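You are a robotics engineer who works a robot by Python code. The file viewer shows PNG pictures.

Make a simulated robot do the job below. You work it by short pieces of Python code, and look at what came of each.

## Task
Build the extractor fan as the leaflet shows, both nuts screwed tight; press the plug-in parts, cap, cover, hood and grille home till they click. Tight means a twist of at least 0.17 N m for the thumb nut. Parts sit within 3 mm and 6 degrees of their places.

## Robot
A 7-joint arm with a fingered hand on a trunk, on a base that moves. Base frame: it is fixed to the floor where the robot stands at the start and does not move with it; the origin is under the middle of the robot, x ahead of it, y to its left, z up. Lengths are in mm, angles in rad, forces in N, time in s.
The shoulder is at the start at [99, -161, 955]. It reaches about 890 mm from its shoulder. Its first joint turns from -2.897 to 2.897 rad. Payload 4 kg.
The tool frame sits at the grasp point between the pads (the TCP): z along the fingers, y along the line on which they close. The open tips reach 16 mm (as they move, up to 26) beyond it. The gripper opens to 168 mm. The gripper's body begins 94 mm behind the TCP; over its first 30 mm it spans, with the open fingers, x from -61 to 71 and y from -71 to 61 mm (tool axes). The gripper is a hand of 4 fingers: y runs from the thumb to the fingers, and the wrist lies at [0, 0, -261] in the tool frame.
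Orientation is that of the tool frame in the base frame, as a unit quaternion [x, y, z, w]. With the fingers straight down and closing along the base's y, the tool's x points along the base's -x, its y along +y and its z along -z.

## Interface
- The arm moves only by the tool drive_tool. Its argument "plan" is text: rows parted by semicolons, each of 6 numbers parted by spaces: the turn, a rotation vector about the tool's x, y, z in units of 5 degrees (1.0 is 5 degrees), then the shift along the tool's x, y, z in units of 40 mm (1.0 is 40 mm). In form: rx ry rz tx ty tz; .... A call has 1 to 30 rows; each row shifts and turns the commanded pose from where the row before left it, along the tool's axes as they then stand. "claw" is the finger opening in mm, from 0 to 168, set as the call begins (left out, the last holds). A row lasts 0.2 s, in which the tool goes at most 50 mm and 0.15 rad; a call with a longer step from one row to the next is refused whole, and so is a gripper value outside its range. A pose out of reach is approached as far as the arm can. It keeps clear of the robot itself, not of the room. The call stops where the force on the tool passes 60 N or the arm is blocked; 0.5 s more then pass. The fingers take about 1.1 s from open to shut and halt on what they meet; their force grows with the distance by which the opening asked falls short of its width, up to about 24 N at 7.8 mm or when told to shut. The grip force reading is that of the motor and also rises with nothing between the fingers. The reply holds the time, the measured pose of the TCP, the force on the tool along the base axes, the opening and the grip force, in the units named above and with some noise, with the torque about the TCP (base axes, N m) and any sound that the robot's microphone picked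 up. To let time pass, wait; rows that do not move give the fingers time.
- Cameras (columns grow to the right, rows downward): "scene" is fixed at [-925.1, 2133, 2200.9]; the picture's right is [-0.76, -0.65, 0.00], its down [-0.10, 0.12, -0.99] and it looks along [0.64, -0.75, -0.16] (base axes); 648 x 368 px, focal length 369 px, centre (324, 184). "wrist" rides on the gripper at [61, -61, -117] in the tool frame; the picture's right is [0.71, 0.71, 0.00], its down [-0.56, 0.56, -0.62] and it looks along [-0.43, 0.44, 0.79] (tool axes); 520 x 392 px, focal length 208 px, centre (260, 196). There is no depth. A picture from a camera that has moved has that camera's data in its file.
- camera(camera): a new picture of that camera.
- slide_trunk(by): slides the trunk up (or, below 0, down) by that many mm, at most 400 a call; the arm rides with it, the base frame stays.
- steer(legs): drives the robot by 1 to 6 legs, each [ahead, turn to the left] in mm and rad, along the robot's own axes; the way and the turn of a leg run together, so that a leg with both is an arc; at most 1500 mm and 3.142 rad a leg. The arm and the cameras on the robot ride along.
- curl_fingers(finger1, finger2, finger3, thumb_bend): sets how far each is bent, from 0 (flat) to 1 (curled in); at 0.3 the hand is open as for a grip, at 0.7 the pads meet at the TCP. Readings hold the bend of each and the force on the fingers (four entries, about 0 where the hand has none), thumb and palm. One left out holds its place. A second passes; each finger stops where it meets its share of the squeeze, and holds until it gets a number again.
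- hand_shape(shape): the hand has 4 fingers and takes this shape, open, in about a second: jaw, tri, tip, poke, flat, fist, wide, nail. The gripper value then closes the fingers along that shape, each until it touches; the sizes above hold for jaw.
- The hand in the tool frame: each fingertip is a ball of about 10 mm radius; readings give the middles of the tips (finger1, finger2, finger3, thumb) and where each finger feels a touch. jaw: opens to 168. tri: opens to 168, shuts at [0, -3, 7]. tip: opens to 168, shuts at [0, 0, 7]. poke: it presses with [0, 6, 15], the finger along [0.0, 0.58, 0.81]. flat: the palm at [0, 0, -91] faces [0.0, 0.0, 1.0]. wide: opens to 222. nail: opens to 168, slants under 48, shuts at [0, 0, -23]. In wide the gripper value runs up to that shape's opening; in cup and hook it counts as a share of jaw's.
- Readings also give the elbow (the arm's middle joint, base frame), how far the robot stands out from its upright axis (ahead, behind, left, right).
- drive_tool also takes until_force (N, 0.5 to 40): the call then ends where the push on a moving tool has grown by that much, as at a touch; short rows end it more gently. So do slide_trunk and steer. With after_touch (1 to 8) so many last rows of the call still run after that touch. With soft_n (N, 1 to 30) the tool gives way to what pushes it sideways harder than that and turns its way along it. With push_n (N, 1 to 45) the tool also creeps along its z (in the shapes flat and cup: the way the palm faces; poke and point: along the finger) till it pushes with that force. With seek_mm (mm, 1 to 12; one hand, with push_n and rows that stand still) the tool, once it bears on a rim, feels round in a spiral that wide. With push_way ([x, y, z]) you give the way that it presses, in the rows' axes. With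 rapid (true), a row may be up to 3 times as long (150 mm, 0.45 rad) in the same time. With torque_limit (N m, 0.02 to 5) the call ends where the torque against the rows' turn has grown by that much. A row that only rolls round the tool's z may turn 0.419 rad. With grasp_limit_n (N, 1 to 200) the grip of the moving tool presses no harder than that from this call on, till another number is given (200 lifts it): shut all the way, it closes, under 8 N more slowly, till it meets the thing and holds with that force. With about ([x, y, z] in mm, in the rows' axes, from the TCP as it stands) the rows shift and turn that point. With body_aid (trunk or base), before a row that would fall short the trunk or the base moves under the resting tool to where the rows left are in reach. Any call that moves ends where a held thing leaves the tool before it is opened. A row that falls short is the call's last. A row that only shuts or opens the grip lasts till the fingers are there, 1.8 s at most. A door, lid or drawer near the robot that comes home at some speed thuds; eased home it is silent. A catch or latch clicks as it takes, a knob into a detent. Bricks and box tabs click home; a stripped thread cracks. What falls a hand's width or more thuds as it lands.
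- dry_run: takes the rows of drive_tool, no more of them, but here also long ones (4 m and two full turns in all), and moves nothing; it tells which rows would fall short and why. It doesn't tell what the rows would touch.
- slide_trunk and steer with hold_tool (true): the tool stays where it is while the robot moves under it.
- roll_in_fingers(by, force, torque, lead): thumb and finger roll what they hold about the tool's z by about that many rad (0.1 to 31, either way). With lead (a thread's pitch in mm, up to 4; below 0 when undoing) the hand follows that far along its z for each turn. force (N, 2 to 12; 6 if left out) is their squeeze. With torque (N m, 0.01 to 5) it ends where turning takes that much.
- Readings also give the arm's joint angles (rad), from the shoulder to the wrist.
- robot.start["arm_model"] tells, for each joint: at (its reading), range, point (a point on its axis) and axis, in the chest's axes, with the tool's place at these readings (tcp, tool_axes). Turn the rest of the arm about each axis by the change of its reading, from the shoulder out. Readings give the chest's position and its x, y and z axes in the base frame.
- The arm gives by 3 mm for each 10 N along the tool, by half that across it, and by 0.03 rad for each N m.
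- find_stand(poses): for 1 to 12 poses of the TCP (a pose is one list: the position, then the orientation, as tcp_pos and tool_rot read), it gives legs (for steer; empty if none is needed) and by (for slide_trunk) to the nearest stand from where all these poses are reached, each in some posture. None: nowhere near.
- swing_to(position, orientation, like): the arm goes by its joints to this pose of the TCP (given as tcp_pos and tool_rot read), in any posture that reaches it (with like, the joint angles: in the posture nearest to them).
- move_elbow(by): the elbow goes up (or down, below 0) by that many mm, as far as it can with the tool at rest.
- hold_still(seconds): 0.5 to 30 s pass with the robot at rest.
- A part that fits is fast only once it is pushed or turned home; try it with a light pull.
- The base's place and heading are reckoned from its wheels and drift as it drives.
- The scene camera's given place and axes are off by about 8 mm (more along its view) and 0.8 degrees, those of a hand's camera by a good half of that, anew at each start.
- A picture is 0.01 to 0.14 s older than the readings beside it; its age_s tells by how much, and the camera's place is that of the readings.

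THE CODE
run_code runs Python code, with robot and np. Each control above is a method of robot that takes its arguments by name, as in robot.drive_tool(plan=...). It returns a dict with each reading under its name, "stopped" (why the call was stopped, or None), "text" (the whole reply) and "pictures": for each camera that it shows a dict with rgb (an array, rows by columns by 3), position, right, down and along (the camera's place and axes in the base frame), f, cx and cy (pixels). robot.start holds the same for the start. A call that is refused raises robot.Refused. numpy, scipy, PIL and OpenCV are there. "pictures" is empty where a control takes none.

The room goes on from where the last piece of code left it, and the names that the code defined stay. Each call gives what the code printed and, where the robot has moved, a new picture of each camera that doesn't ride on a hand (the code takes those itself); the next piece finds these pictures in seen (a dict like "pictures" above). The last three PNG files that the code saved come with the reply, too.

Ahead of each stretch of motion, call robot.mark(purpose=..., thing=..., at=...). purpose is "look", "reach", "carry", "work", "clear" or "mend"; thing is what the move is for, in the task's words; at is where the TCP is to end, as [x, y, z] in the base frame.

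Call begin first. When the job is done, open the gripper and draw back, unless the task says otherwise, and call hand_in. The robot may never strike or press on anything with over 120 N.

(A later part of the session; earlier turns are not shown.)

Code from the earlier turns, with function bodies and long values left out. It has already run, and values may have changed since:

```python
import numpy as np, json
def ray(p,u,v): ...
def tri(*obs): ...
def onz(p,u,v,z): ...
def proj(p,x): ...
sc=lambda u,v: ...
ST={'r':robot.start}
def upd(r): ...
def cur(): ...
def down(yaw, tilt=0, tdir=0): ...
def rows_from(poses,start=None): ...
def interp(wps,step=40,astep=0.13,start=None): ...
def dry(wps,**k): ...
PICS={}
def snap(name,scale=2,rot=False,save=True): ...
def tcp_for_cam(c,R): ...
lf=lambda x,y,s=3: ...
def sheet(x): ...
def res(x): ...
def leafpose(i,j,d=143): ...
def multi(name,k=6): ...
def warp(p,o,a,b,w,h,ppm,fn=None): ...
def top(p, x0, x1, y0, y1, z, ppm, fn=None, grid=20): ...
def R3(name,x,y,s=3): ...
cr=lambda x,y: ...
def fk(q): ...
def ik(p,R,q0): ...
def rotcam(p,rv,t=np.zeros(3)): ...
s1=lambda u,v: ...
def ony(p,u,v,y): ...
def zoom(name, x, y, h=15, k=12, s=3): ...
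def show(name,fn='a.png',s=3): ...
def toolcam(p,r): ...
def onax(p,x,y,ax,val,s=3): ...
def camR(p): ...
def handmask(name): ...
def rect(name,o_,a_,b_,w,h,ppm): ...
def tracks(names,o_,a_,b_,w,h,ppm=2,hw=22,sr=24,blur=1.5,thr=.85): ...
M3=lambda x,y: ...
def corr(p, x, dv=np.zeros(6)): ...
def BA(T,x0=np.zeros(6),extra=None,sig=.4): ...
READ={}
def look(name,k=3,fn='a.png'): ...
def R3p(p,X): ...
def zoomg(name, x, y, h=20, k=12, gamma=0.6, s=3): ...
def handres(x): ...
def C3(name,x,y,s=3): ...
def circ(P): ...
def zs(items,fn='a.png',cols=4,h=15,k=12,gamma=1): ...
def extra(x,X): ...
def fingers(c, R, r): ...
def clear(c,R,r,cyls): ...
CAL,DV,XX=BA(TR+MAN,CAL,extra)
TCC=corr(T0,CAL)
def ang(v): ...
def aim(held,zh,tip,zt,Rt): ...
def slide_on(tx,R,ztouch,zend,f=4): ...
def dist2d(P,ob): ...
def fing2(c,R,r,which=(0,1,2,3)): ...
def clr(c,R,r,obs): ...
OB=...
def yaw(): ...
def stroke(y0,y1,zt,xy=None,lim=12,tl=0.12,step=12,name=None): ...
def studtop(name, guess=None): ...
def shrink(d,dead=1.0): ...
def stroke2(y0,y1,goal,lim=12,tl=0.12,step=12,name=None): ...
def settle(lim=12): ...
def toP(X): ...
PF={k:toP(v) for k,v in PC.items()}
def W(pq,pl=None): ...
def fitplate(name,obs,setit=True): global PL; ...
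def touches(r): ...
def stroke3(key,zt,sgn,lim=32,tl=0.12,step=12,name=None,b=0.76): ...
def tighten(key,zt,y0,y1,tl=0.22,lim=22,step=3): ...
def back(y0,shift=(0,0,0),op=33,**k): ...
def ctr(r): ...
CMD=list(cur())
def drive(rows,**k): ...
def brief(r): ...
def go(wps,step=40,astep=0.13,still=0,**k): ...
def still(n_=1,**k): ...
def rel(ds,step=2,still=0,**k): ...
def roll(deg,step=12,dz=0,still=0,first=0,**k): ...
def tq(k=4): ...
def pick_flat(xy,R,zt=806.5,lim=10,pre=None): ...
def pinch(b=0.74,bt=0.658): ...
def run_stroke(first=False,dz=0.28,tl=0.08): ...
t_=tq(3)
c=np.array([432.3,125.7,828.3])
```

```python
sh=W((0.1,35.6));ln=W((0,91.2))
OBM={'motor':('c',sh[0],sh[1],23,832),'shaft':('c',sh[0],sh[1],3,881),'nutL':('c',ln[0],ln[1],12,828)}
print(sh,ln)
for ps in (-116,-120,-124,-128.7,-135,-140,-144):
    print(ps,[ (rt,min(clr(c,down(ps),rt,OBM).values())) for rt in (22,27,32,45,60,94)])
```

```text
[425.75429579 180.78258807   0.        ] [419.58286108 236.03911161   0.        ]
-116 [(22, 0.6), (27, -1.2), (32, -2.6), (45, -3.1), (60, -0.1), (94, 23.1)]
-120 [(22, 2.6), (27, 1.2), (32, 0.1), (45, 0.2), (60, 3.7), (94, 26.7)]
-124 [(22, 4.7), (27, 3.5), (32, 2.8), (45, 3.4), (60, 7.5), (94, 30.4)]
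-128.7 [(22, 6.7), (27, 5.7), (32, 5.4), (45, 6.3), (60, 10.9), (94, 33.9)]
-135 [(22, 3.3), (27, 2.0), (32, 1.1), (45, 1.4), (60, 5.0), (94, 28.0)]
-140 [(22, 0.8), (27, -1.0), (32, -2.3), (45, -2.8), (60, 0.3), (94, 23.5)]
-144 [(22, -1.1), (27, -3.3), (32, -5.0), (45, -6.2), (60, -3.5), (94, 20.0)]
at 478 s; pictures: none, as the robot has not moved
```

```python
robot.mark(purpose='work',thing='right thumb nut',at=[432,126,828])
r=go([((432.3,125.7,828.2),down(-128.5))],claw=33,astep=0.07)
r=upd(robot.hand_shape(shape='jaw'));brief(r)
r=still(6,claw=32,grasp_limit_n=20)
print(r['fingertips'])
r=go([((432.3,125.7,828.2),down(-119))],astep=0.06)
r=still(3,claw=0,grasp_limit_n=20);print(r['fingertips'],ctr(r))
```

```text
ok | 478.8 [432.3, 125.6, 829.4] [0.8, -0.3, 0.1] [-0.03, 0.0, -0.03] 31.9 0.0 | yaw -129.3 tilt 0.2 0.2 | off [-0.  -0.1  1.2] | ff [0.0, 0.0, 0.0, 0.0, 0.0]
ok | 479.7 [432.6, 125.4, 829.2] [-0.3, 0.7, -0.6] [0.01, 0.03, 0.02] 166.4 0.1 | yaw -129.3 tilt 0.2 0.2 | off [ 0.3 -0.3  1. ] | ff [0.0, 0.1, 0.0, 0.0, 0.1]
ok | 482.8 [432.6, 125.4, 829.3] [-0.2, -0.2, 0.8] [0.01, 0.03, 0.03] 31.3 0.0 | yaw -129.3 tilt 0.2 0.2 | off [ 0.3 -0.3  1.1] | ff [0.0, 0.0, 0.1, 0.1, 0.1]
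     mean force: [0.0, -0.02, -0.03]
[[25.8, 0.0, 6.9], [-0.4, 25.5, 7.2], [-26.0, -0.2, 7.4], [-0.1, -25.9, 7.0]]
ok | 483.9 [432.4, 127.8, 829.0] [-1.0, -0.2, 0.9] [-0.01, 0.01, 0.0] 31.3 0.0 | yaw -119.3 tilt 0.0 0.2 | off [0.1 2.1 0.8] | ff [0.0, 0.0, 0.1, 0.0, 0.0]
ok | 485.0 [432.1, 127.1, 827.9] [-0.8, 0.8, 0.5] [-0.01, -0.06, 0.12] 21.0 19.7 | yaw -119.2 tilt 0.0 0.2 | off [-0.2  1.4 -0.3] | ff [17.7, 18.4, 17.0, 20.1, 0.0]
     mean force: [-0.2, 0.11, -0.14] | touch: [[12.6, 0.7, 5.5], [-1.0, 12.1, 6.2], [-12.2, -1.4, 5.5], [1.1, -12.2, 5.8]]
[[19.1, 0.0, 5.7], [-0.2, 17.5, 6.6], [-18.6, -0.1, 6.1], [0.5, -17.7, 6.2]] [0.2, -0.0, 0]
at 485 s; pictures: scene
```

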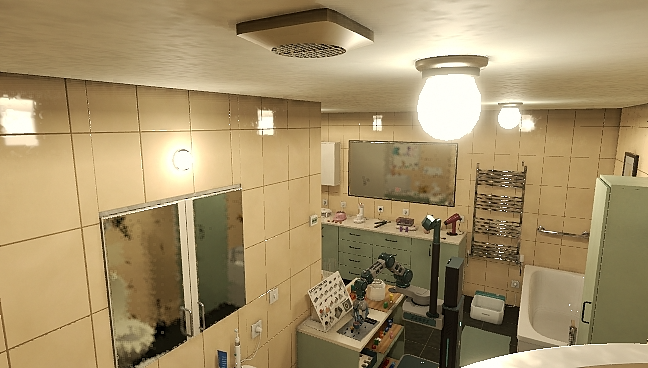

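```python
t0=tq(3);ab=ctr(r)
r=roll(20,step=2.5,torque_limit=round(max(0.08,0.22-max(t0,0)),2),about=ab)
t1=tq(4)
```

```text
torque z [0.09, 0.12, 0.06] 0.09
ok | 489.0 [432.2, 127.0, 827.9] [-2.8, 1.4, 0.1] [0.0, 0.02, 0.19] 20.7 19.6 | yaw -139.1 tilt 0.2 0.2 | off [-0.   1.3 -0.3] | ff [18.0, 18.1, 17.9, 20.2, 0.0]
     touch: [[12.5, 0.6, 5.6], [-1.2, 12.7, 6.5], [-11.5, -0.8, 5.8], [0.8, -11.6, 6.1]]
   torque z [0.2, 0.19, 0.19, 0.25] 0.208
at 490 s; pictures: scene
```

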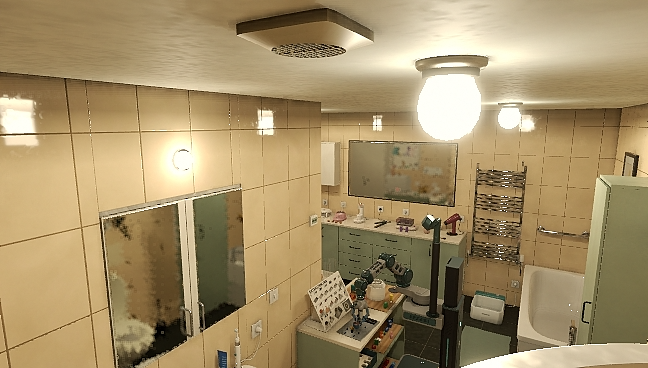

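```python
t1=tq(5);look('n2t');print(ST['r']['wrist_force'])
print(PF)
for k,v in PF.items():
    try: print(k, R3p(corr(PICS['n2t'],CAL), np.r_[W(v[:2])[:2],v[2]]))
    except Exception as e: print(k,e)
```

```text
torque z [0.19, 0.23, 0.24, 0.21, 0.19] 0.212
[-2.4, 1.1, -0.6]
{'NL': array([-95.0185863 , 144.95778095, 786.        ]), 'FL': array([ 95.36396142, 145.37673425, 786.        ]), 'NR': array([ -95.36651369, -145.40255719,  786.03550697]), 'stripNR': array([ -78.49868713, -130.90652117,  796.14859678]), 'stud': array([-5.38518544e-02,  9.11615988e+01,  8.28300000e+02]), 'studR': array([ 2.37916092e-01, -1.98472516e+01,  8.28300000e+02]), 'stripNL': array([-78.49753984, -81.02094621, 795.54711952]), 'FR': array([  95.2, -145.1,  786. ]), 'shaft': array([1.00e-01, 3.56e+01, 8.81e+02])}
NL [1644. 1610.]
FL [ 203. 2161.]
NR [954. 395.]
stripNR [932. 400.]
stud [ 949. 1326.]
studR [786. 609.]
stripNL [978. 489.]
FR [485. 447.]
shaft [883. 737.]
at 492 s; pictures: scene, a.png
```

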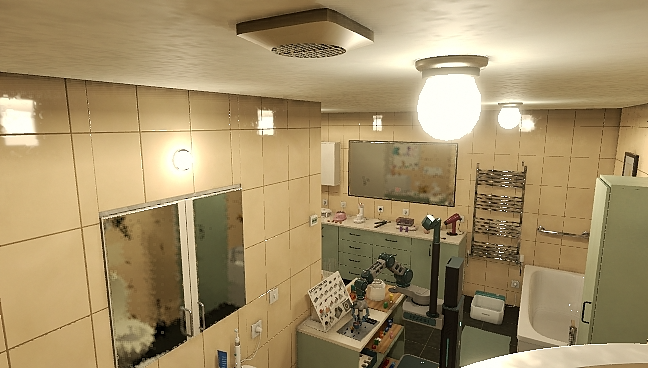

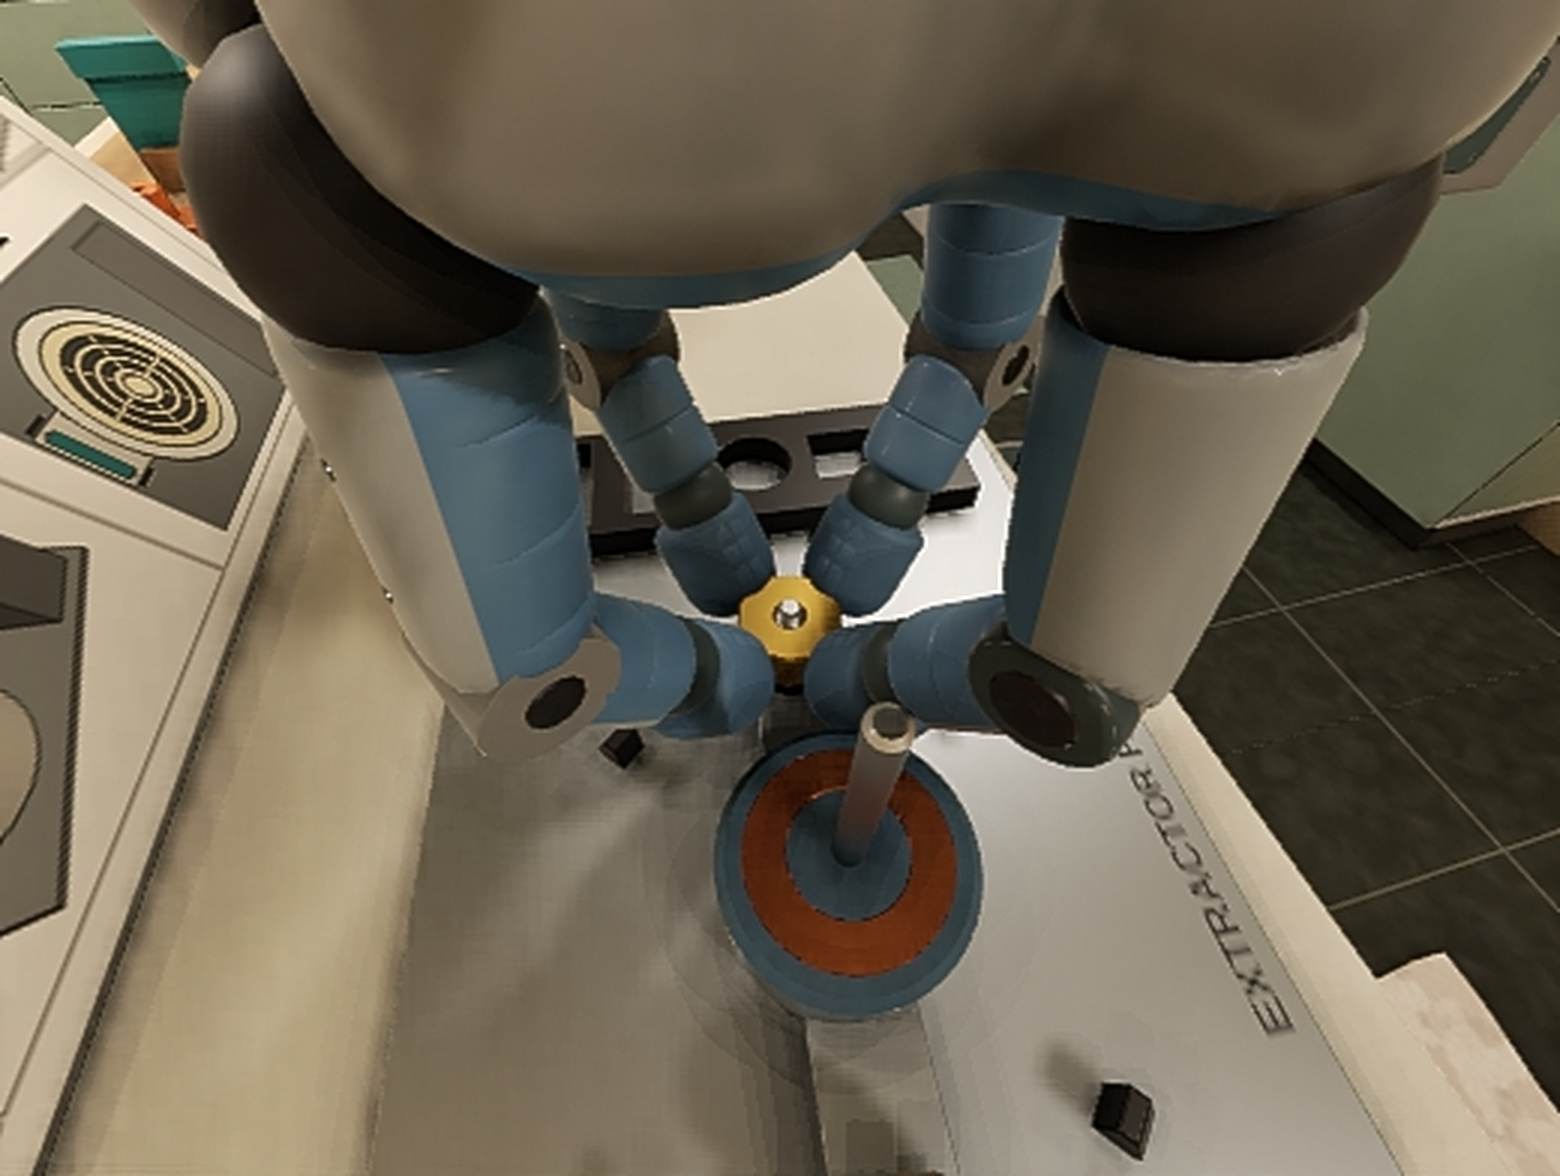

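```python
OB['yel']=('c',459.5,-342,12.5,836)
sp=np.array([437.7,-300.8])
for ps in (-100,-107,-114):
    print(ps,clr((*sp,806.5),down(ps),28,{k:v for k,v in OB.items() if k!='spacer'}))
Rs=down(-107)
c,_=cur()
wps=[((c[0],c[1],850),down(-130),10),((c[0],c[1],905),down(-127),28),((434,60,925),down(-122),45),((437,-240,905),down(-109),45),((*sp,880),Rs,30)]
print(dry(wps))
```

```text
-100 {'hood': 2.8, 'green': 18.9, 'yel': 5.7, 'filt': 129.5, 'knob': 163.4}
-107 {'hood': 5.1, 'green': 22.4, 'yel': 10.0, 'filt': 134.3, 'knob': 168.7}
-114 {'hood': 8.7, 'green': 27.2, 'yel': 5.8, 'filt': 135.6, 'knob': 170.3}
17 every row is in reach
fingertips at the last pose, as now bent (base frame): [[441.0, -283.0, 876.0], [452.0, -307.0, 876.0], [430.0, -320.0, 876.0], [417.0, -296.0, 876.0]]
{'stopped': None, 'text': 'every row is in reach\nfingertips at the last pose, as now bent (base frame): [[441.0, -283.0, 876.0], [452.0, -307.0, 876.0], [430.0, -320.0, 876.0], [417.0, -296.0, 876.0]]', 'every row is in reach': '', 'fingertips at the last pose, as now bent (base frame)': [[441.0, -283.0, 876.0], [452.0, -307.0, 876.0], [430.0, -320.0, 876.0], [417.0, -296.0, 876.0]], 'pictures': {}}
at 492 s; pictures: scene
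```

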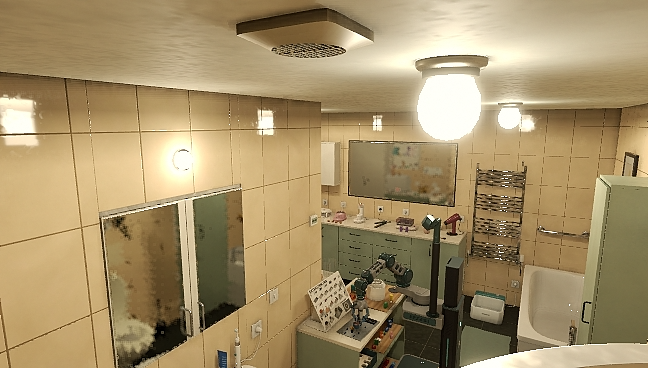

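```python
robot.mark(purpose='clear',thing='right thumb nut',at=[432,127,900])
c=CMD[0].copy()
r=still(1,claw=30)
r=go([((c[0],c[1],832),down(-133),4),((c[0],c[1],850),down(-129),12),((c[0],c[1],895),down(-127),30)])
robot.mark(purpose='reach',thing='white spacer',at=[437.7,-300.8,806.5])
Rs=down(-110)
r=go([((434,60,915),down(-122),40),((436,-240,900),down(-112),48),((*sp,875),Rs,30)],still=1)
look('sp1')
```

```text
ok | 493.0 [433.4, 126.0, 828.9] [-0.2, -0.2, 0.1] [-0.02, 0.01, -0.03] 29.8 0.0 | yaw -139.6 tilt 0.1 0.0 | off [1.2 0.3 0.7] | ff [0.1, 0.1, 0.0, 0.0, 0.1]
     mean force: [-1.04, 0.26, -0.94]
ok | 494.6 [432.1, 126.4, 896.0] [0.4, 0.7, 0.2] [0.05, 0.01, -0.02] 30.8 0.0 | yaw -127.6 tilt 0.1 0.2 | off [-0.1  0.5  0.7] | ff [0.1, 0.1, 0.0, 0.0, 0.0]
ok | 497.7 [434.7, -300.4, 877.4] [0.6, -0.5, 0.3] [0.02, -0.03, 0.01] 30.8 0.0 | yaw -110.5 tilt -0.2 0.0 | off [-2.1  0.3  1.7] | ff [0.0, 0.0, 0.0, 0.1, 0.0]
at 498 s; pictures: scene, a.png
```

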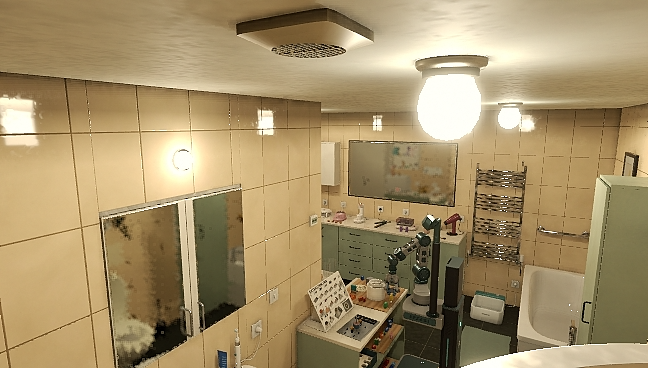

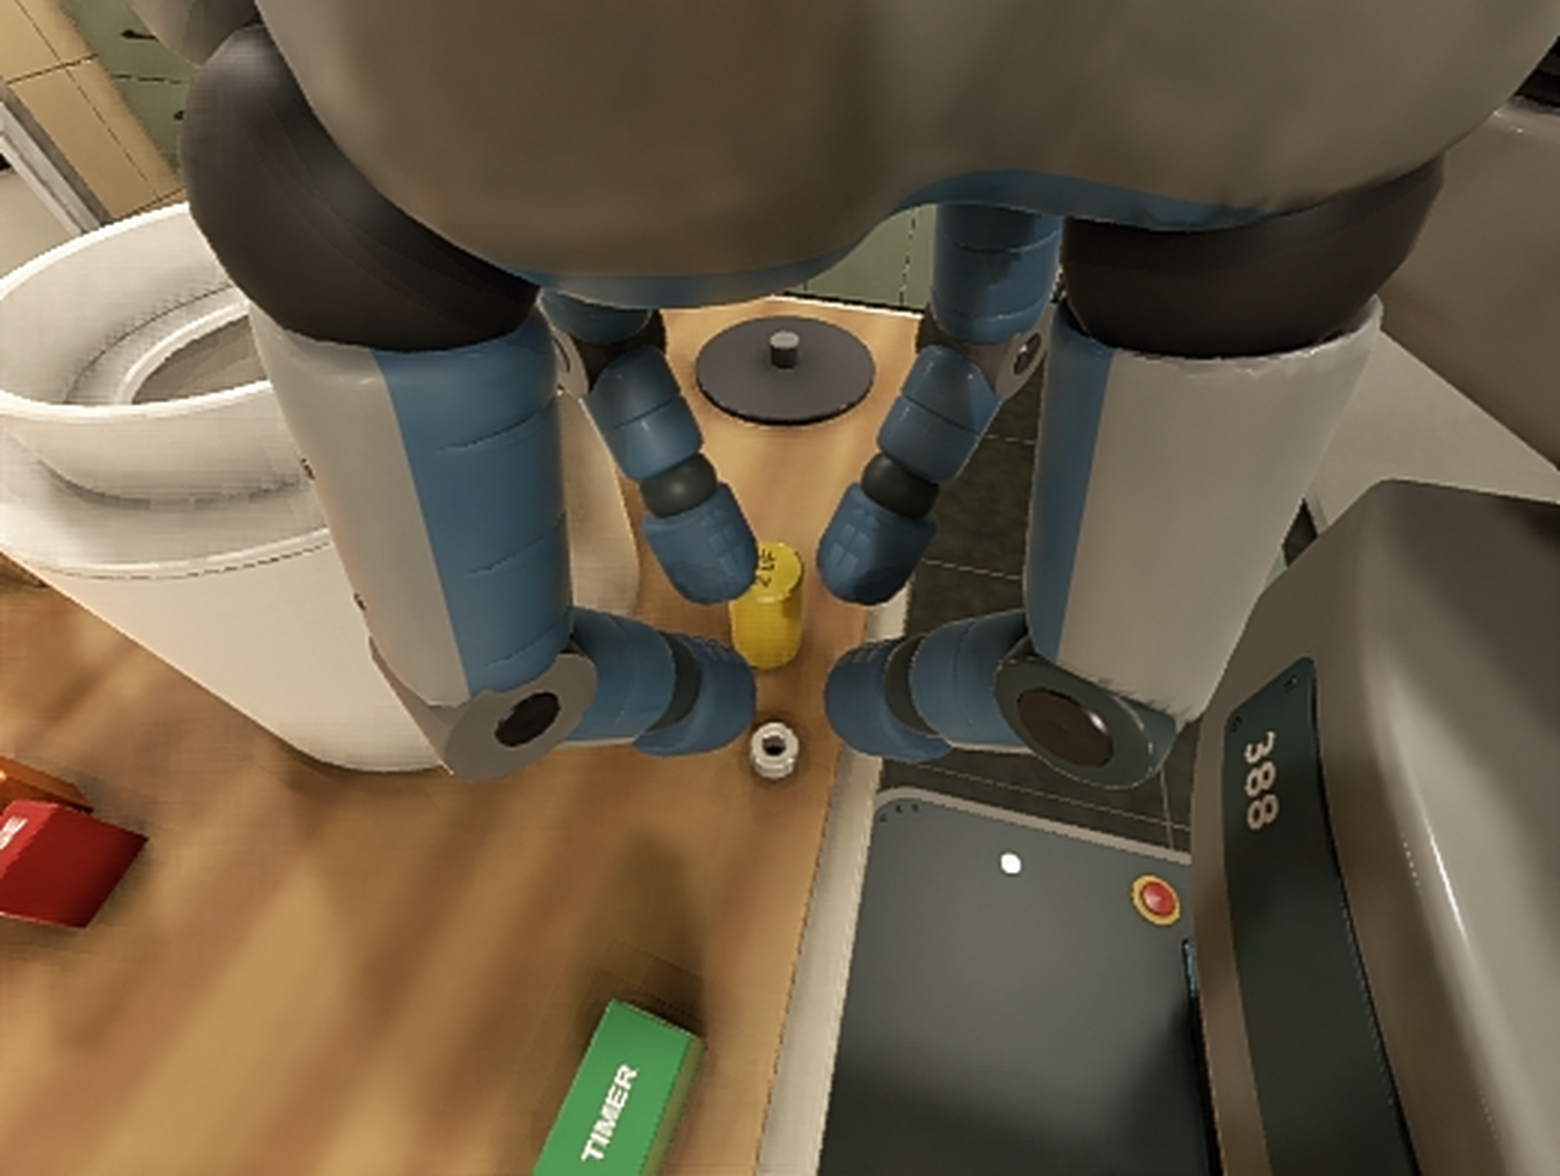

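```python
zs([('sp1',775,750)],'a.png',1,20,16)
for z in (797,799,801,803): print(z,onz(*C3('sp1',774,744),z))
c,R=cur();print(c+R.apply(onax(TCC,774,744,2,c[2]-800)))
```

```text
797 [ 438.1 -300.7  797. ]
799 [ 437.7 -299.9  799. ]
801 [ 437.3 -299.2  801. ]
803 [ 437.  -298.4  803. ]
[ 438.09954852 -299.12321914  799.99442591]
at 498 s; pictures: a.png
```

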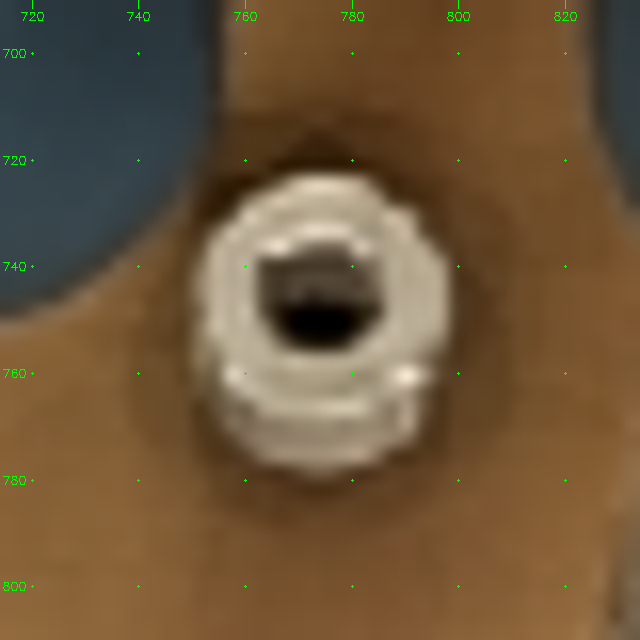

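```python
r=pick_flat(np.array([438.0,-300.2]),Rs,zt=806.5,lim=10)
print(ctr(r))
```

```text
ok | 499.2 [436.9, -300.4, 812.3] [0.0, -1.2, -0.1] [0.03, 0.01, -0.03] 30.8 0.2 | yaw -110.5 tilt -0.2 0.0 | off [-0.8 -0.1 -0.1] | ff [0.0, 0.0, 0.1, 0.1, 0.1]
stopped in row 6: the force on the tool changed by as much as was asked | 501.1 [437.4, -300.9, 804.5] [-0.3, -0.1, 1.0] [0.01, -0.02, -0.02] 31.0 0.0 | yaw -110.0 tilt -0.2 0.0 | off [-0.6 -0.7 -0. ] | ff [0.2, 0.5, 0.1, 0.0, 0.0]
     touch: [-, [0.6, 24.9, 17.9], -, -]
ok | 502.8 [436.9, -299.6, 809.2] [-0.6, 0.1, 6.0] [0.03, -0.01, -0.03] 9.8 5.0 | yaw -110.0 tilt 0.0 0.0 | off [-1.1  0.6  4.7] | ff [5.1, 6.3, 3.9, 7.3, 0.1]
     mean force: [0.16, 0.14, 2.49] | touch: [[7.0, -0.4, 11.2], [-0.2, 8.0, 11.9], [-7.6, -0.2, 10.1], [-0.2, -7.4, 9.4]]
[[13.3, 0.8, 6.1], [0.1, 14.1, 7.3], [-12.9, -0.1, 5.0], [0.2, -12.0, 5.8]]
[-0.3, 0.3, 0]
at 503 s; pictures: scene
```

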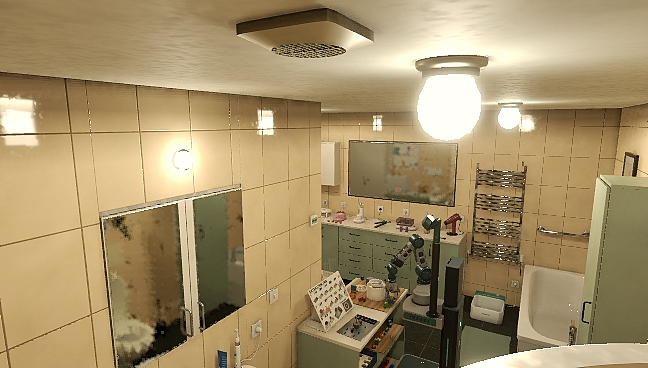

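```python
look('sp2',fn=None);zs([('sp2',790,640)],'a.png',1,50,9);print(cur()[0])
```

```text
[ 436.9 -299.6  809.2]
at 503 s; pictures: a.png
```

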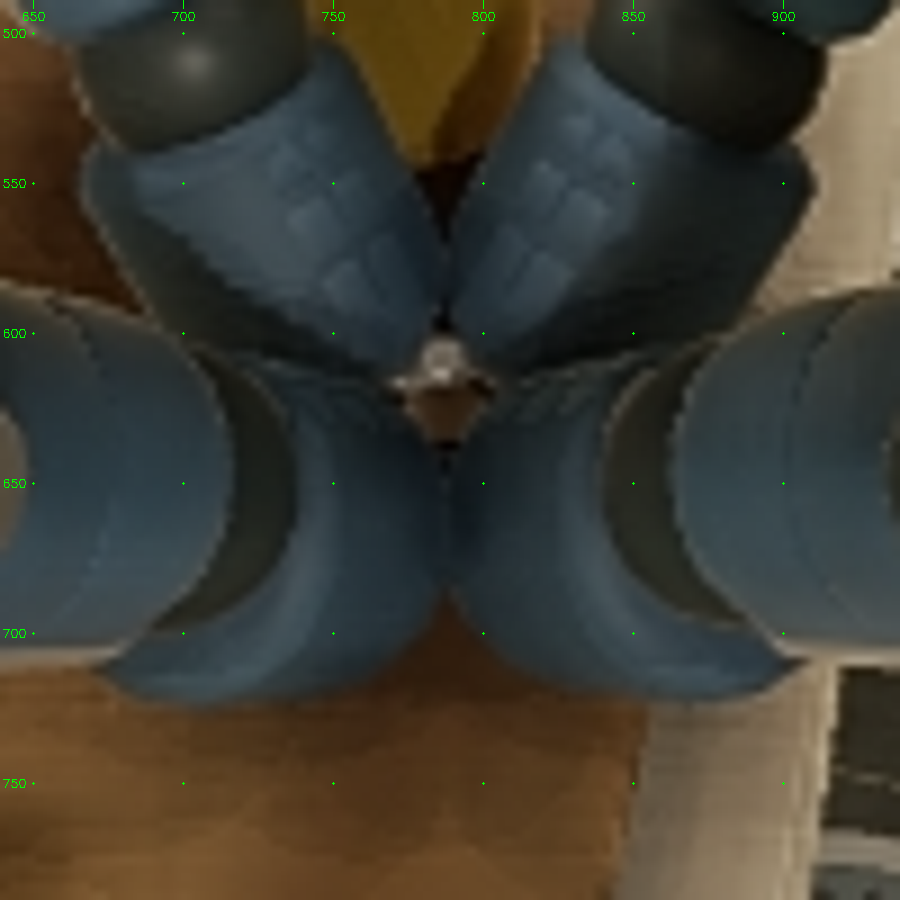

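```python
robot.mark(purpose='mend',thing='white spacer',at=[437.5,-300,805.5])
r=still(2,claw=22);print(r['fingertips'])
r=still(3,push_n=3);print(r['fingertips'])
r=still(4,claw=0,grasp_limit_n=6,push_n=3);print(r['fingertips'],ctr(r))
```

```text
ok | 504.5 [436.4, -300.0, 809.4] [-0.1, -0.3, -0.4] [0.02, 0.01, 0.01] 21.5 0.0 | yaw -110.0 tilt -0.2 0.0 | off [-1.6  0.2  4.9] | ff [0.0, 0.0, 0.0, 0.0, 0.1]
     mean force: [-0.14, -0.43, 1.21]
[[20.0, 0.2, 7.1], [0.4, 21.1, 7.4], [-20.3, 0.3, 6.8], [1.0, -21.6, 7.1]]
ok | 505.4 [437.6, -300.5, 807.0] [0.0, -0.2, -0.3] [0.03, 0.03, -0.03] 21.6 0.0 | yaw -110.0 tilt -0.2 0.0 | off [0. 0. 0.] | ff [0.1, 0.0, 0.0, 0.1, 0.0]
     mean force: [0.14, 0.07, 0.13]
[[20.0, 0.2, 7.1], [0.1, 19.7, 6.9], [-20.1, -0.1, 7.7], [1.0, -21.6, 7.1]]
ok | 507.2 [437.6, -300.4, 806.8] [-0.1, -0.1, 3.2] [-0.01, 0.0, 0.01] 10.6 5.6 | yaw -110.0 tilt -0.2 0.0 | off [0. 0. 0.] | ff [4.8, 5.5, 5.3, 5.4, 0.1]
     mean force: [0.37, -0.03, 3.14] | touch: [[6.7, 0.2, 9.7], [-0.1, 8.6, 9.6], [-8.4, 0.0, 9.6], [0.1, -6.5, 9.5]]
[[14.4, 0.6, 6.4], [0.1, 15.3, 6.3], [-15.4, 0.0, 5.9], [0.2, -13.9, 5.8]] [-0.9, 1.0, 0]
at 507 s; pictures: scene
```

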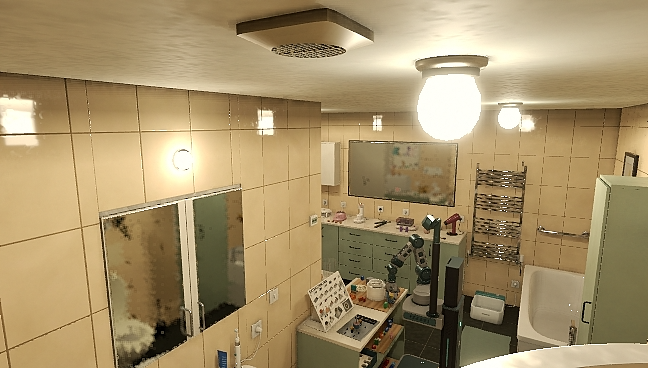

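```python
r=still(7,claw=19,push_n=3.5);print(r['fingertips'])
r=still(3,claw=0,grasp_limit_n=6,push_n=3);print(r['fingertips'],ctr(r))
```

```text
ok | 509.3 [438.2, -299.9, 804.4] [0.3, -0.5, 3.9] [0.02, -0.02, 0.04] 19.9 0.0 | yaw -110.0 tilt 0.0 0.0 | off [0. 0. 0.] | ff [1.1, 0.7, 1.2, 0.3, 0.0]
     mean force: [0.09, -0.31, 2.99] | touch: [[18.5, -0.6, 17.4], [1.2, 18.2, 17.2], [-18.8, -0.1, 16.9], [1.0, -18.9, 16.9]]
[[17.9, 0.2, 5.9], [-0.8, 17.8, 5.9], [-17.9, 0.0, 5.7], [0.1, -19.1, 5.9]]
ok | 510.4 [437.9, -298.4, 806.2] [0.3, -0.1, 2.0] [0.0, 0.03, -0.02] 12.0 6.3 | yaw -110.0 tilt -0.2 0.0 | off [0. 0. 0.] | ff [5.3, 5.0, 5.2, 4.8, 0.0]
     mean force: [-0.25, 0.02, 3.43] | touch: [[8.0, 0.1, 9.7], [-0.4, 7.8, 9.3], [-8.2, -0.2, 8.6], [0.4, -8.4, 9.4]]
[[15.5, 0.0, 6.3], [-0.3, 13.8, 5.7], [-13.4, -0.2, 6.0], [-0.1, -14.9, 6.4]] [-0.1, -0.3, 0]
at 510 s; pictures: scene
```

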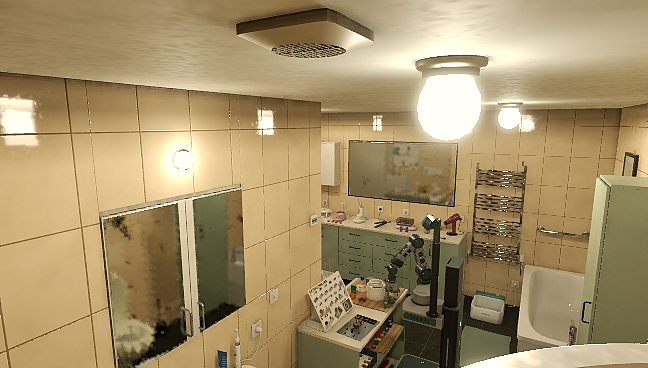

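```python
robot.mark(purpose='carry',thing='white spacer',at=[425.7,180.8,850])
r=rel([(0,0,4,2),(0,0,8,4)],still=1);print(r['fingertips'])
look('sp3',fn=None);zs([('sp3',790,640)],'a.png',1,50,9)
```

```text
ok | 511.6 [436.9, -299.4, 816.9] [0.2, 0.8, -0.4] [0.01, 0.01, 0.01] 11.9 6.3 | yaw -110.0 tilt 0.0 0.0 | off [-1.  -1.  -1.3] | ff [4.6, 4.5, 4.6, 4.3, 0.0]
     touch: [[8.1, 0.0, 9.0], [-0.2, 7.7, 8.8], [-8.2, 0.7, 9.2], [0.5, -7.3, 8.7]]
[[15.5, 0.0, 6.3], [-0.3, 13.8, 5.7], [-13.4, -0.2, 6.0], [-0.1, -14.9, 6.4]]
at 512 s; pictures: scene, a.png
```

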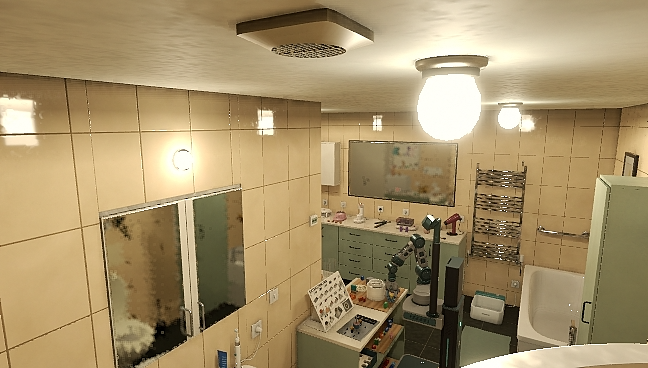

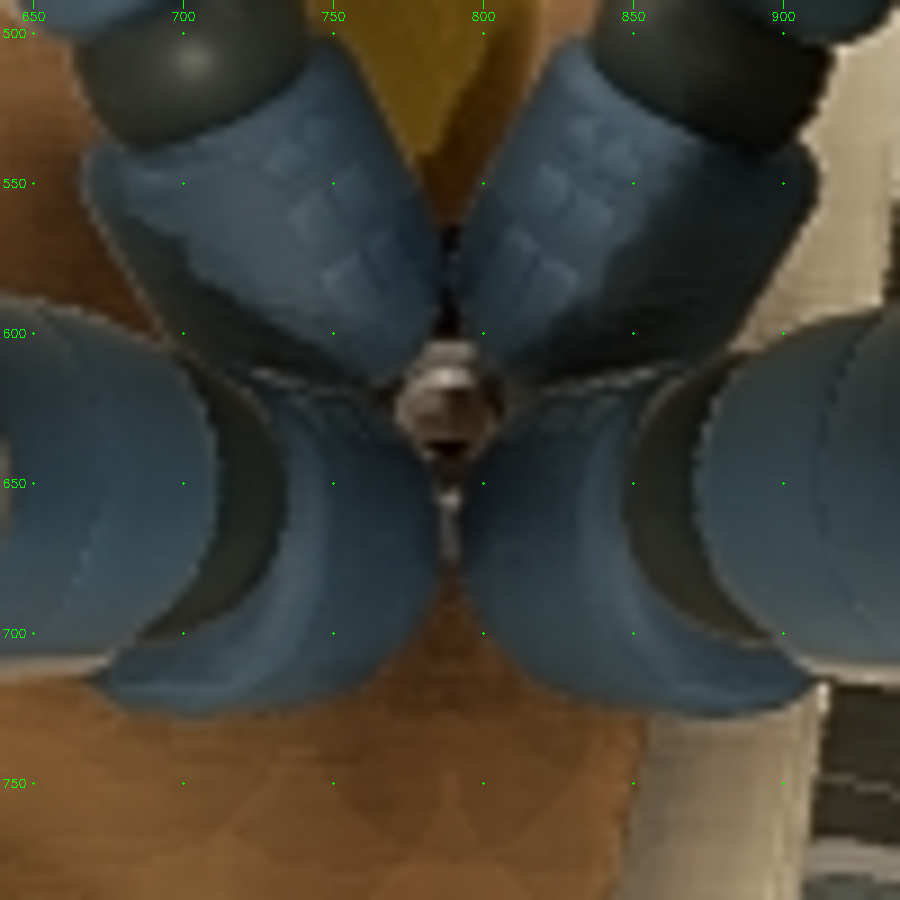

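```python
c=CMD[0].copy()
r=go([((c[0],c[1],840),Rs,12),((c[0],c[1]+5,885),Rs,24),((436,-240,910),Rs,30),((433,110,918),Rs,42),((432,166,910),Rs,20)],still=1)
look('sp4');print(R3p(corr(PICS['sp4'],CAL),np.r_[W((0.1,35.6))[:2],881]))
```

```text
stopped in row 5: the held thing left the tool | 512.9 [436.0, -298.5, 855.8] [-1.1, 0.2, 1.0] [0.02, -0.04, -0.01] 0.1 1.2 | yaw -110.0 tilt 0.0 0.0 | off [0. 0. 0.] | ff [0.0, 0.0, 0.0, 0.0, 0.0]
[1647. -901.]
at 513 s; pictures: scene, a.png
```

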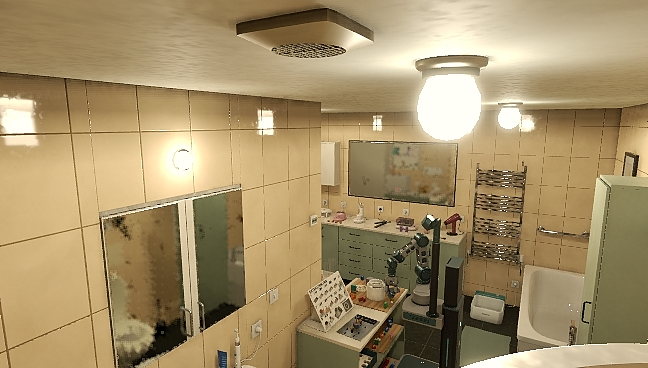

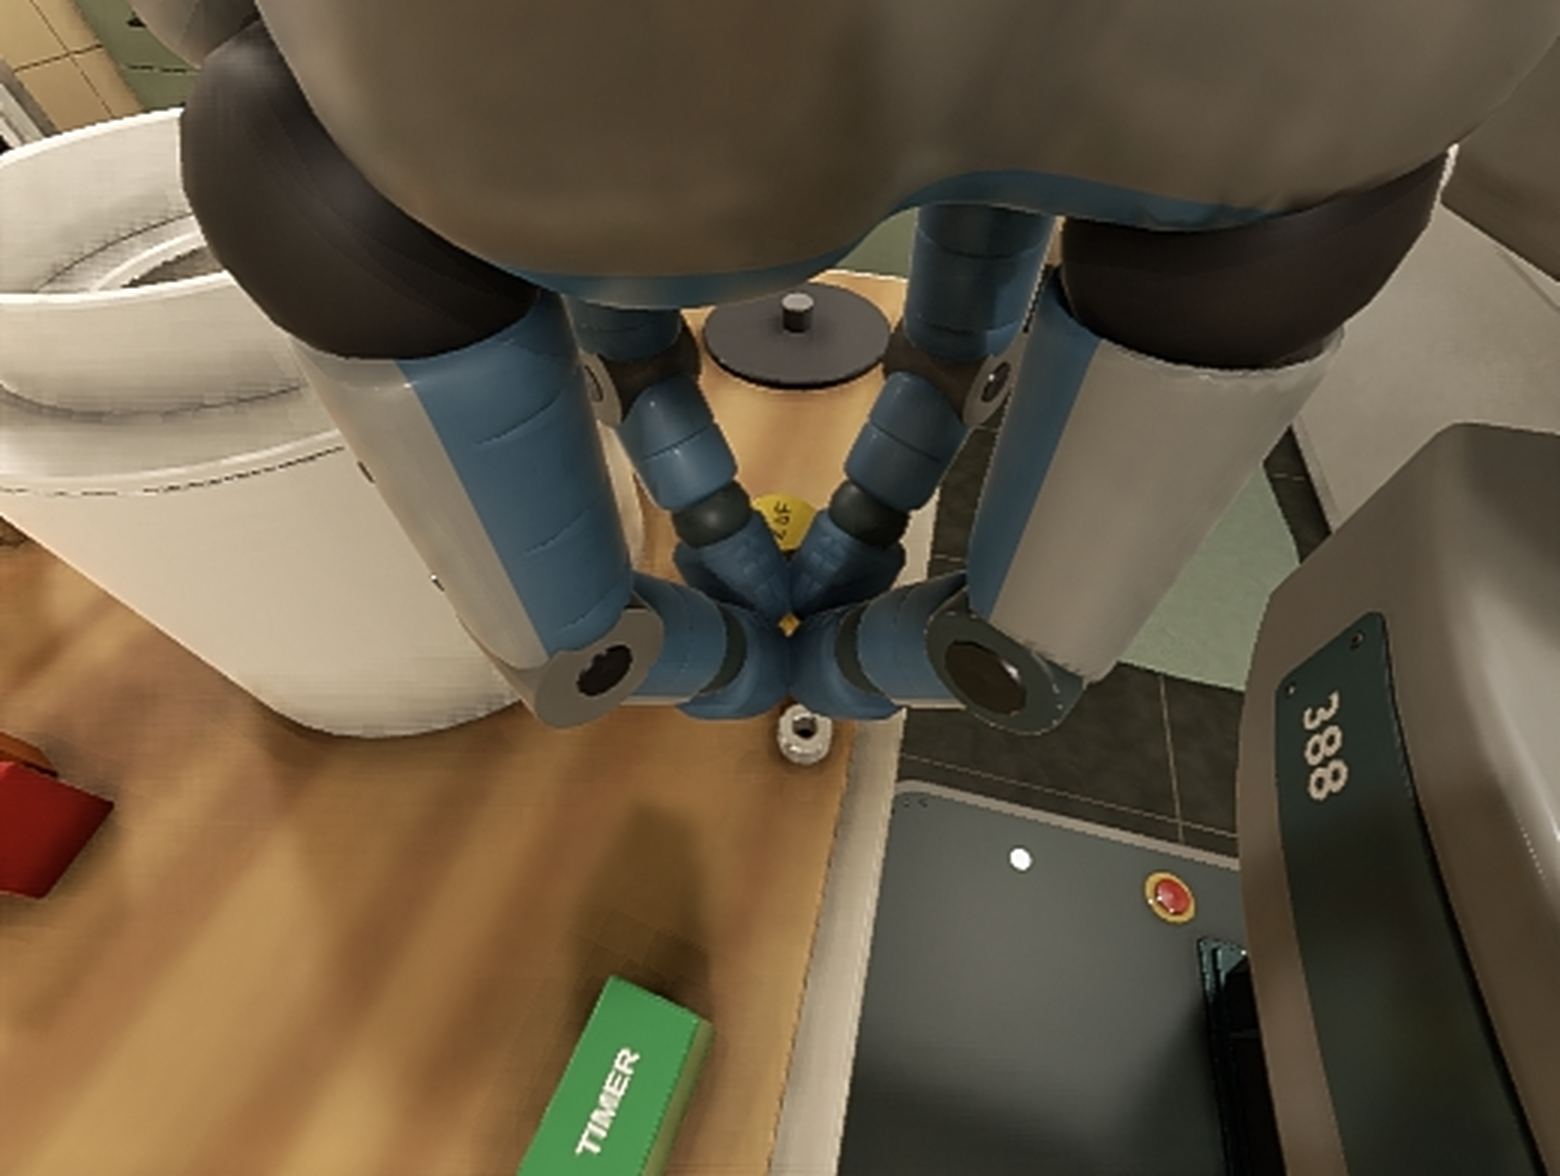

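```python
for k,v in READ.items():
    if v.get('shape') not in ('jaw',None): print(k,v.get('shape'),v['opening'],v['fingertips'],v.get('bend'),v['tcp_pos'])
print(len(open('printed.txt').read()))
print(ST['r']['text'])
print(onz(*C3('sp4',804,727),797))
zs([('sp4',804,735)],'a.png',1,20,16)
```

```text
n1e tip 35.4 [[124.3, 0.1, -12.5], [0.3, 26.6, 7.2], [-124.1, -0.6, -13.3], [-0.2, -27.8, 6.7]] [0.04, 0.61, 0.04, 0.62] [424.7, 235.6, 829.2]
n1f tip 27.2 [[115.7, 0.2, -5.5], [-0.3, 18.8, 5.5], [-110.4, 0.2, -1.2], [0.2, -21.1, 5.2]] [0.12, 0.66, 0.17, 0.63] [425.9, 236.4, 838.5]
n1g tip 36.3 [[123.3, 0.5, -12.7], [0.3, 27.6, 6.1], [-124.2, -0.3, -12.5], [0.0, -24.8, 5.5]] [0.05, 0.62, 0.04, 0.62] [421.1, 235.4, 829.2]
n1h tip 21.2 [[103.7, -0.2, 2.4], [0.2, 20.0, 6.4], [-106.0, -0.1, 0.8], [-0.2, -17.1, 5.9]] [0.22, 0.65, 0.2, 0.66] [424.3, 232.9, 827.3]
n1i tip 21.2 [[97.2, 0.6, 4.7], [-0.6, 18.7, 5.5], [-97.4, -0.3, 5.8], [-0.2, -17.1, 5.9]] [0.26, 0.66, 0.27, 0.65] [422.9, 234.2, 825.6]
n1j tip 21.4 [[97.1, -0.3, 4.5], [-0.4, 11.6, 2.7], [-97.7, 0.2, 4.9], [0.2, -18.7, 5.8]] [0.27, 0.7, 0.27, 0.65] [427.8, 234.0, 828.0]
n1k tip 32.1 [[123.6, 0.2, -12.4], [-0.3, 25.9, 7.0], [-123.8, -0.3, -12.7], [0.0, -24.8, 6.0]] [0.05, 0.62, 0.05, 0.62] [424.5, 234.2, 829.4]
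n1l tip 21.4 [[97.3, 0.1, 5.0], [-0.4, 17.5, 6.1], [-97.4, -0.1, 5.3], [0.5, -20.8, 6.2]] [0.27, 0.66, 0.28, 0.64] [423.6, 233.6, 828.4]
n1m tip 20.3 [[98.2, 0.0, 4.9], [-0.6, 10.8, 2.1], [-98.8, 0.1, 3.6], [0.2, -18.2, 6.4]] [0.27, 0.71, 0.26, 0.65] [425.3, 233.0, 831.1]
n1n fingers 120.2 [[129.5, 0.0, -18.9], [0.6, 16.5, 4.1], [-122.6, -0.1, -11.8], [-0.6, -22.6, 9.7]] [0.0, 0.67, 0.07, 0.67] [422.2, 233.8, 825.4]
n1o tip 21.3 [[97.7, -0.2, 5.6], [0.1, 15.7, 4.6], [-96.5, 0.3, 5.6], [-0.4, -21.9, 6.9]] [0.27, 0.67, 0.28, 0.64] [423.5, 234.5, 826.5]
n1p tip 32.7 [[124.1, 0.1, -12.5], [-0.2, 25.9, 6.6], [-123.3, 0.0, -12.9], [0.0, -26.1, 6.7]] [0.05, 0.62, 0.05, 0.63] [421.5, 234.5, 826.2]
n1q fingers 116.6 [[129.3, 0.1, -17.0], [0.2, 23.1, 5.9], [-125.0, 0.5, -14.8], [-0.3, -13.9, 6.1]] [0.0, 0.64, 0.03, 0.67] [415.6, 237.7, 825.4]
n1r fingers 109.0 [[122.0, -0.1, -11.8], [0.1, 24.1, 6.9], [-125.9, -0.2, -13.8], [0.7, -13.6, 7.9]] [0.07, 0.63, 0.03, 0.69] [418.6, 241.5, 827.5]
n1s fingers 116.5 [[128.8, 0.1, -18.2], [0.1, 26.1, 10.2], [-128.9, 0.1, -17.5], [-0.4, -12.3, 6.8]] [0.0, 0.62, 0.0, 0.68] [416.6, 241.5, 825.5]
n1t fingers 112.7 [[124.8, -0.1, -14.4], [0.1, 24.8, 10.2], [-127.1, -0.8, -16.3], [0.3, -11.2, 6.7]] [0.02, 0.62, 0.0, 0.68] [419.8, 244.6, 825.7]
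n1u fingers 113.9 [[125.7, -0.4, -14.5], [0.3, 18.0, 7.4], [-128.8, -0.1, -16.4], [-0.2, -20.0, 7.1]] [0.02, 0.65, 0.0, 0.65] [422.3, 235.1, 825.3]
n1v fingers 113.3 [[124.5, -0.3, -13.8], [0.3, 20.3, 7.6], [-127.3, -0.1, -15.7], [0.2, -18.7, 5.6]] [0.02, 0.65, 0.0, 0.65] [419.4, 238.4, 825.4]
n1w fingers 113.1 [[125.6, 0.3, -13.5], [-0.1, 21.3, 8.3], [-127.5, -0.3, -16.4], [0.2, -17.4, 5.1]] [0.02, 0.64, 0.0, 0.65] [418.7, 236.6, 825.6]
n1x fingers 113.3 [[124.6, 0.4, -13.5], [-0.4, 21.4, 8.0], [-129.3, -0.1, -16.3], [0.3, -16.4, 5.2]] [0.02, 0.64, 0.0, 0.65] [418.1, 237.1, 826.1]
n1y fingers 113.2 [[124.8, -0.1, -13.2], [0.0, 20.5, 8.5], [-126.9, 0.4, -16.3], [0.3, -16.9, 6.2]] [0.02, 0.64, 0.0, 0.66] [419.9, 239.7, 826.0]
n1z tip 20.9 [[109.3, 0.0, 0.2], [-0.6, 16.6, 5.0], [-97.1, 0.5, 5.0], [0.0, -17.8, 4.6]] [0.17, 0.67, 0.27, 0.65] [423.6, 229.1, 824.8]
n1A tip 30.3 [[109.3, 0.0, 0.2], [-0.1, 20.0, 5.5], [-97.1, 0.5, 5.0], [-0.6, -21.9, 4.5]] [0.17, 0.65, 0.27, 0.63] [417.9, 238.1, 825.8]
n1B tip 36.3 [[123.7, -0.7, -11.6], [0.2, 28.0, 6.5], [-123.3, -0.2, -11.5], [0.5, -26.8, 6.7]] [0.05, 0.61, 0.06, 0.61] [419.1, 237.6, 826.0]
n1C fingers 116.6 [[128.4, 0.3, -17.0], [0.2, 22.5, 7.1], [-125.7, -0.3, -13.6], [0.5, -14.6, 5.1]] [0.0, 0.64, 0.03, 0.66] [421.6, 243.9, 826.0]
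n2e fingers 117.3 [[129.6, 0.4, -16.9], [0.2, 19.7, 8.1], [-126.0, 0.0, -13.0], [0.4, -20.4, 5.7]] [0.0, 0.65, 0.02, 0.64] [432.4, 125.9, 829.2]
n2s7 fingers 114.3 [[126.1, 0.2, -13.5], [-0.6, 18.8, 7.3], [-128.9, 0.5, -17.9], [0.1, -22.1, 6.2]] [0.02, 0.65, 0.0, 0.65] [432.6, 126.7, 829.3]
n2s12 fingers 113.4 [[124.8, -0.2, -14.1], [0.4, 17.8, 7.7], [-127.7, -0.2, -17.0], [0.0, -20.6, 6.5]] [0.03, 0.65, 0.0, 0.64] [432.4, 124.7, 829.1]
n2s16 fingers 113.6 [[125.2, -0.6, -13.5], [0.4, 18.6, 8.8], [-128.5, 0.2, -17.4], [0.2, -20.3, 7.7]] [0.03, 0.65, 0.0, 0.65] [433.0, 125.8, 828.4]
n2s18 fingers 113.4 [[125.7, 0.1, -14.0], [-0.1, 18.8, 6.7], [-126.2, -0.3, -15.2], [0.0, -21.4, 7.3]] [0.03, 0.66, 0.0, 0.65] [432.5, 125.8, 829.1]
n2s20 fingers 113.7 [[124.5, 0.0, -14.1], [-0.4, 18.1, 7.8], [-124.9, -0.6, -13.9], [-0.6, -21.4, 7.2]] [0.03, 0.65, 0.02, 0.64] [431.8, 125.8, 827.4]
0
time_s: 512.9
tcp_pos: [436.0, -298.5, 855.8]
tool_rot: [0.819, 0.574, 0.0, 0.0]
wrist_force: [-1.1, 0.2, 1.0]
wrist_torque: [0.02, -0.04, -0.01]
opening: 0.1
grip_force: 1.2
shape: jaw
bend: [0.68, 0.69, 0.68, 0.7]
finger forces: [0.0, 0.0, 0.0, 0.1, 0.0, 0.0]
fingertips: [[12.6, 0.1, 8.1], [-0.3, 11.3, 8.1], [-11.9, -0.6, 7.5], [0.1, -11.7, 8.3]]
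joint angles: [1.33, -1.979, -0.021, 2.384, 0.0, 0.78, 1.187]
elbow: [285.6, -467.1, 1296.0]
joints allow a turn about the tool's z of: [1.92, -4.189]
trunk travel left (down, up): [-517.0, 73.0]
robot x, y, heading: [136.1, -346.5, 0.192]
stands out: [363.0, 261.0, 267.0, 267.0]
chest position: [136.3, -350.4, 1034.1]
chest axes: [[0.9819, 0.1892, 0.0005], [-0.1892, 0.9819, 0.0002], [-0.0004, -0.0003, 1.0]]
stopped in row 5: the held thing left the tool; the commanded pose is now the measured one
[ 429.8 -298.3  797. ]
at 513 s; pictures: a.png
```

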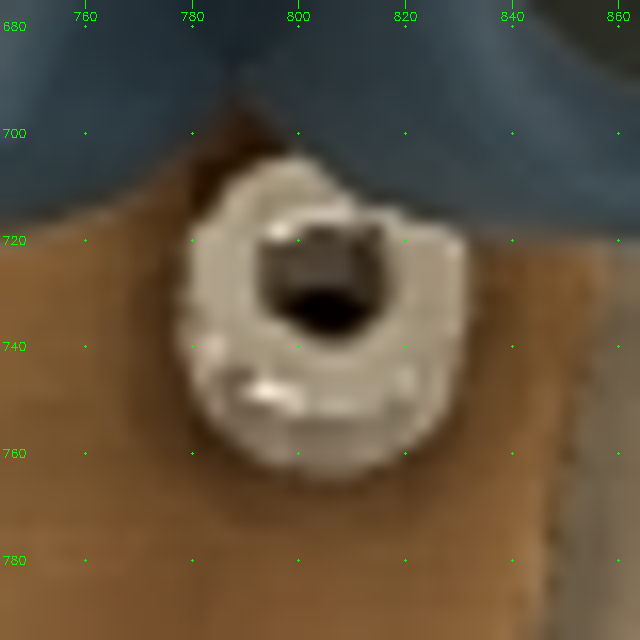

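```python
robot.mark(purpose='mend',thing='white spacer',at=[430,-298.3,804.5])
xy=np.array([430.2,-298.4])
print(clr((*xy,805),Rs,24,{k:v for k,v in OB.items() if k!='spacer'}))
r=go([((*xy,830),Rs,14),((*xy,813),Rs,8)],claw=25,still=1)
look('sp5',fn=None);zs([('sp5',790,640)],'a.png',1,40,10)
print(R3p(TCC,[0,0,cur()[0][2]-797]))
```

```text
{'hood': 16.3, 'green': 21.3, 'yel': 7.9, 'filt': 143.7, 'knob': 178.8}
ok | 514.3 [432.0, -297.6, 812.3] [0.8, 0.2, 0.8] [0.03, 0.0, 0.0] 25.2 0.1 | yaw -110.0 tilt -0.2 0.0 | off [ 1.3  0.6 -0.5] | ff [0.0, 0.0, 0.0, 0.0, 0.0]
[787. 642.]
at 514 s; pictures: scene, a.png
```

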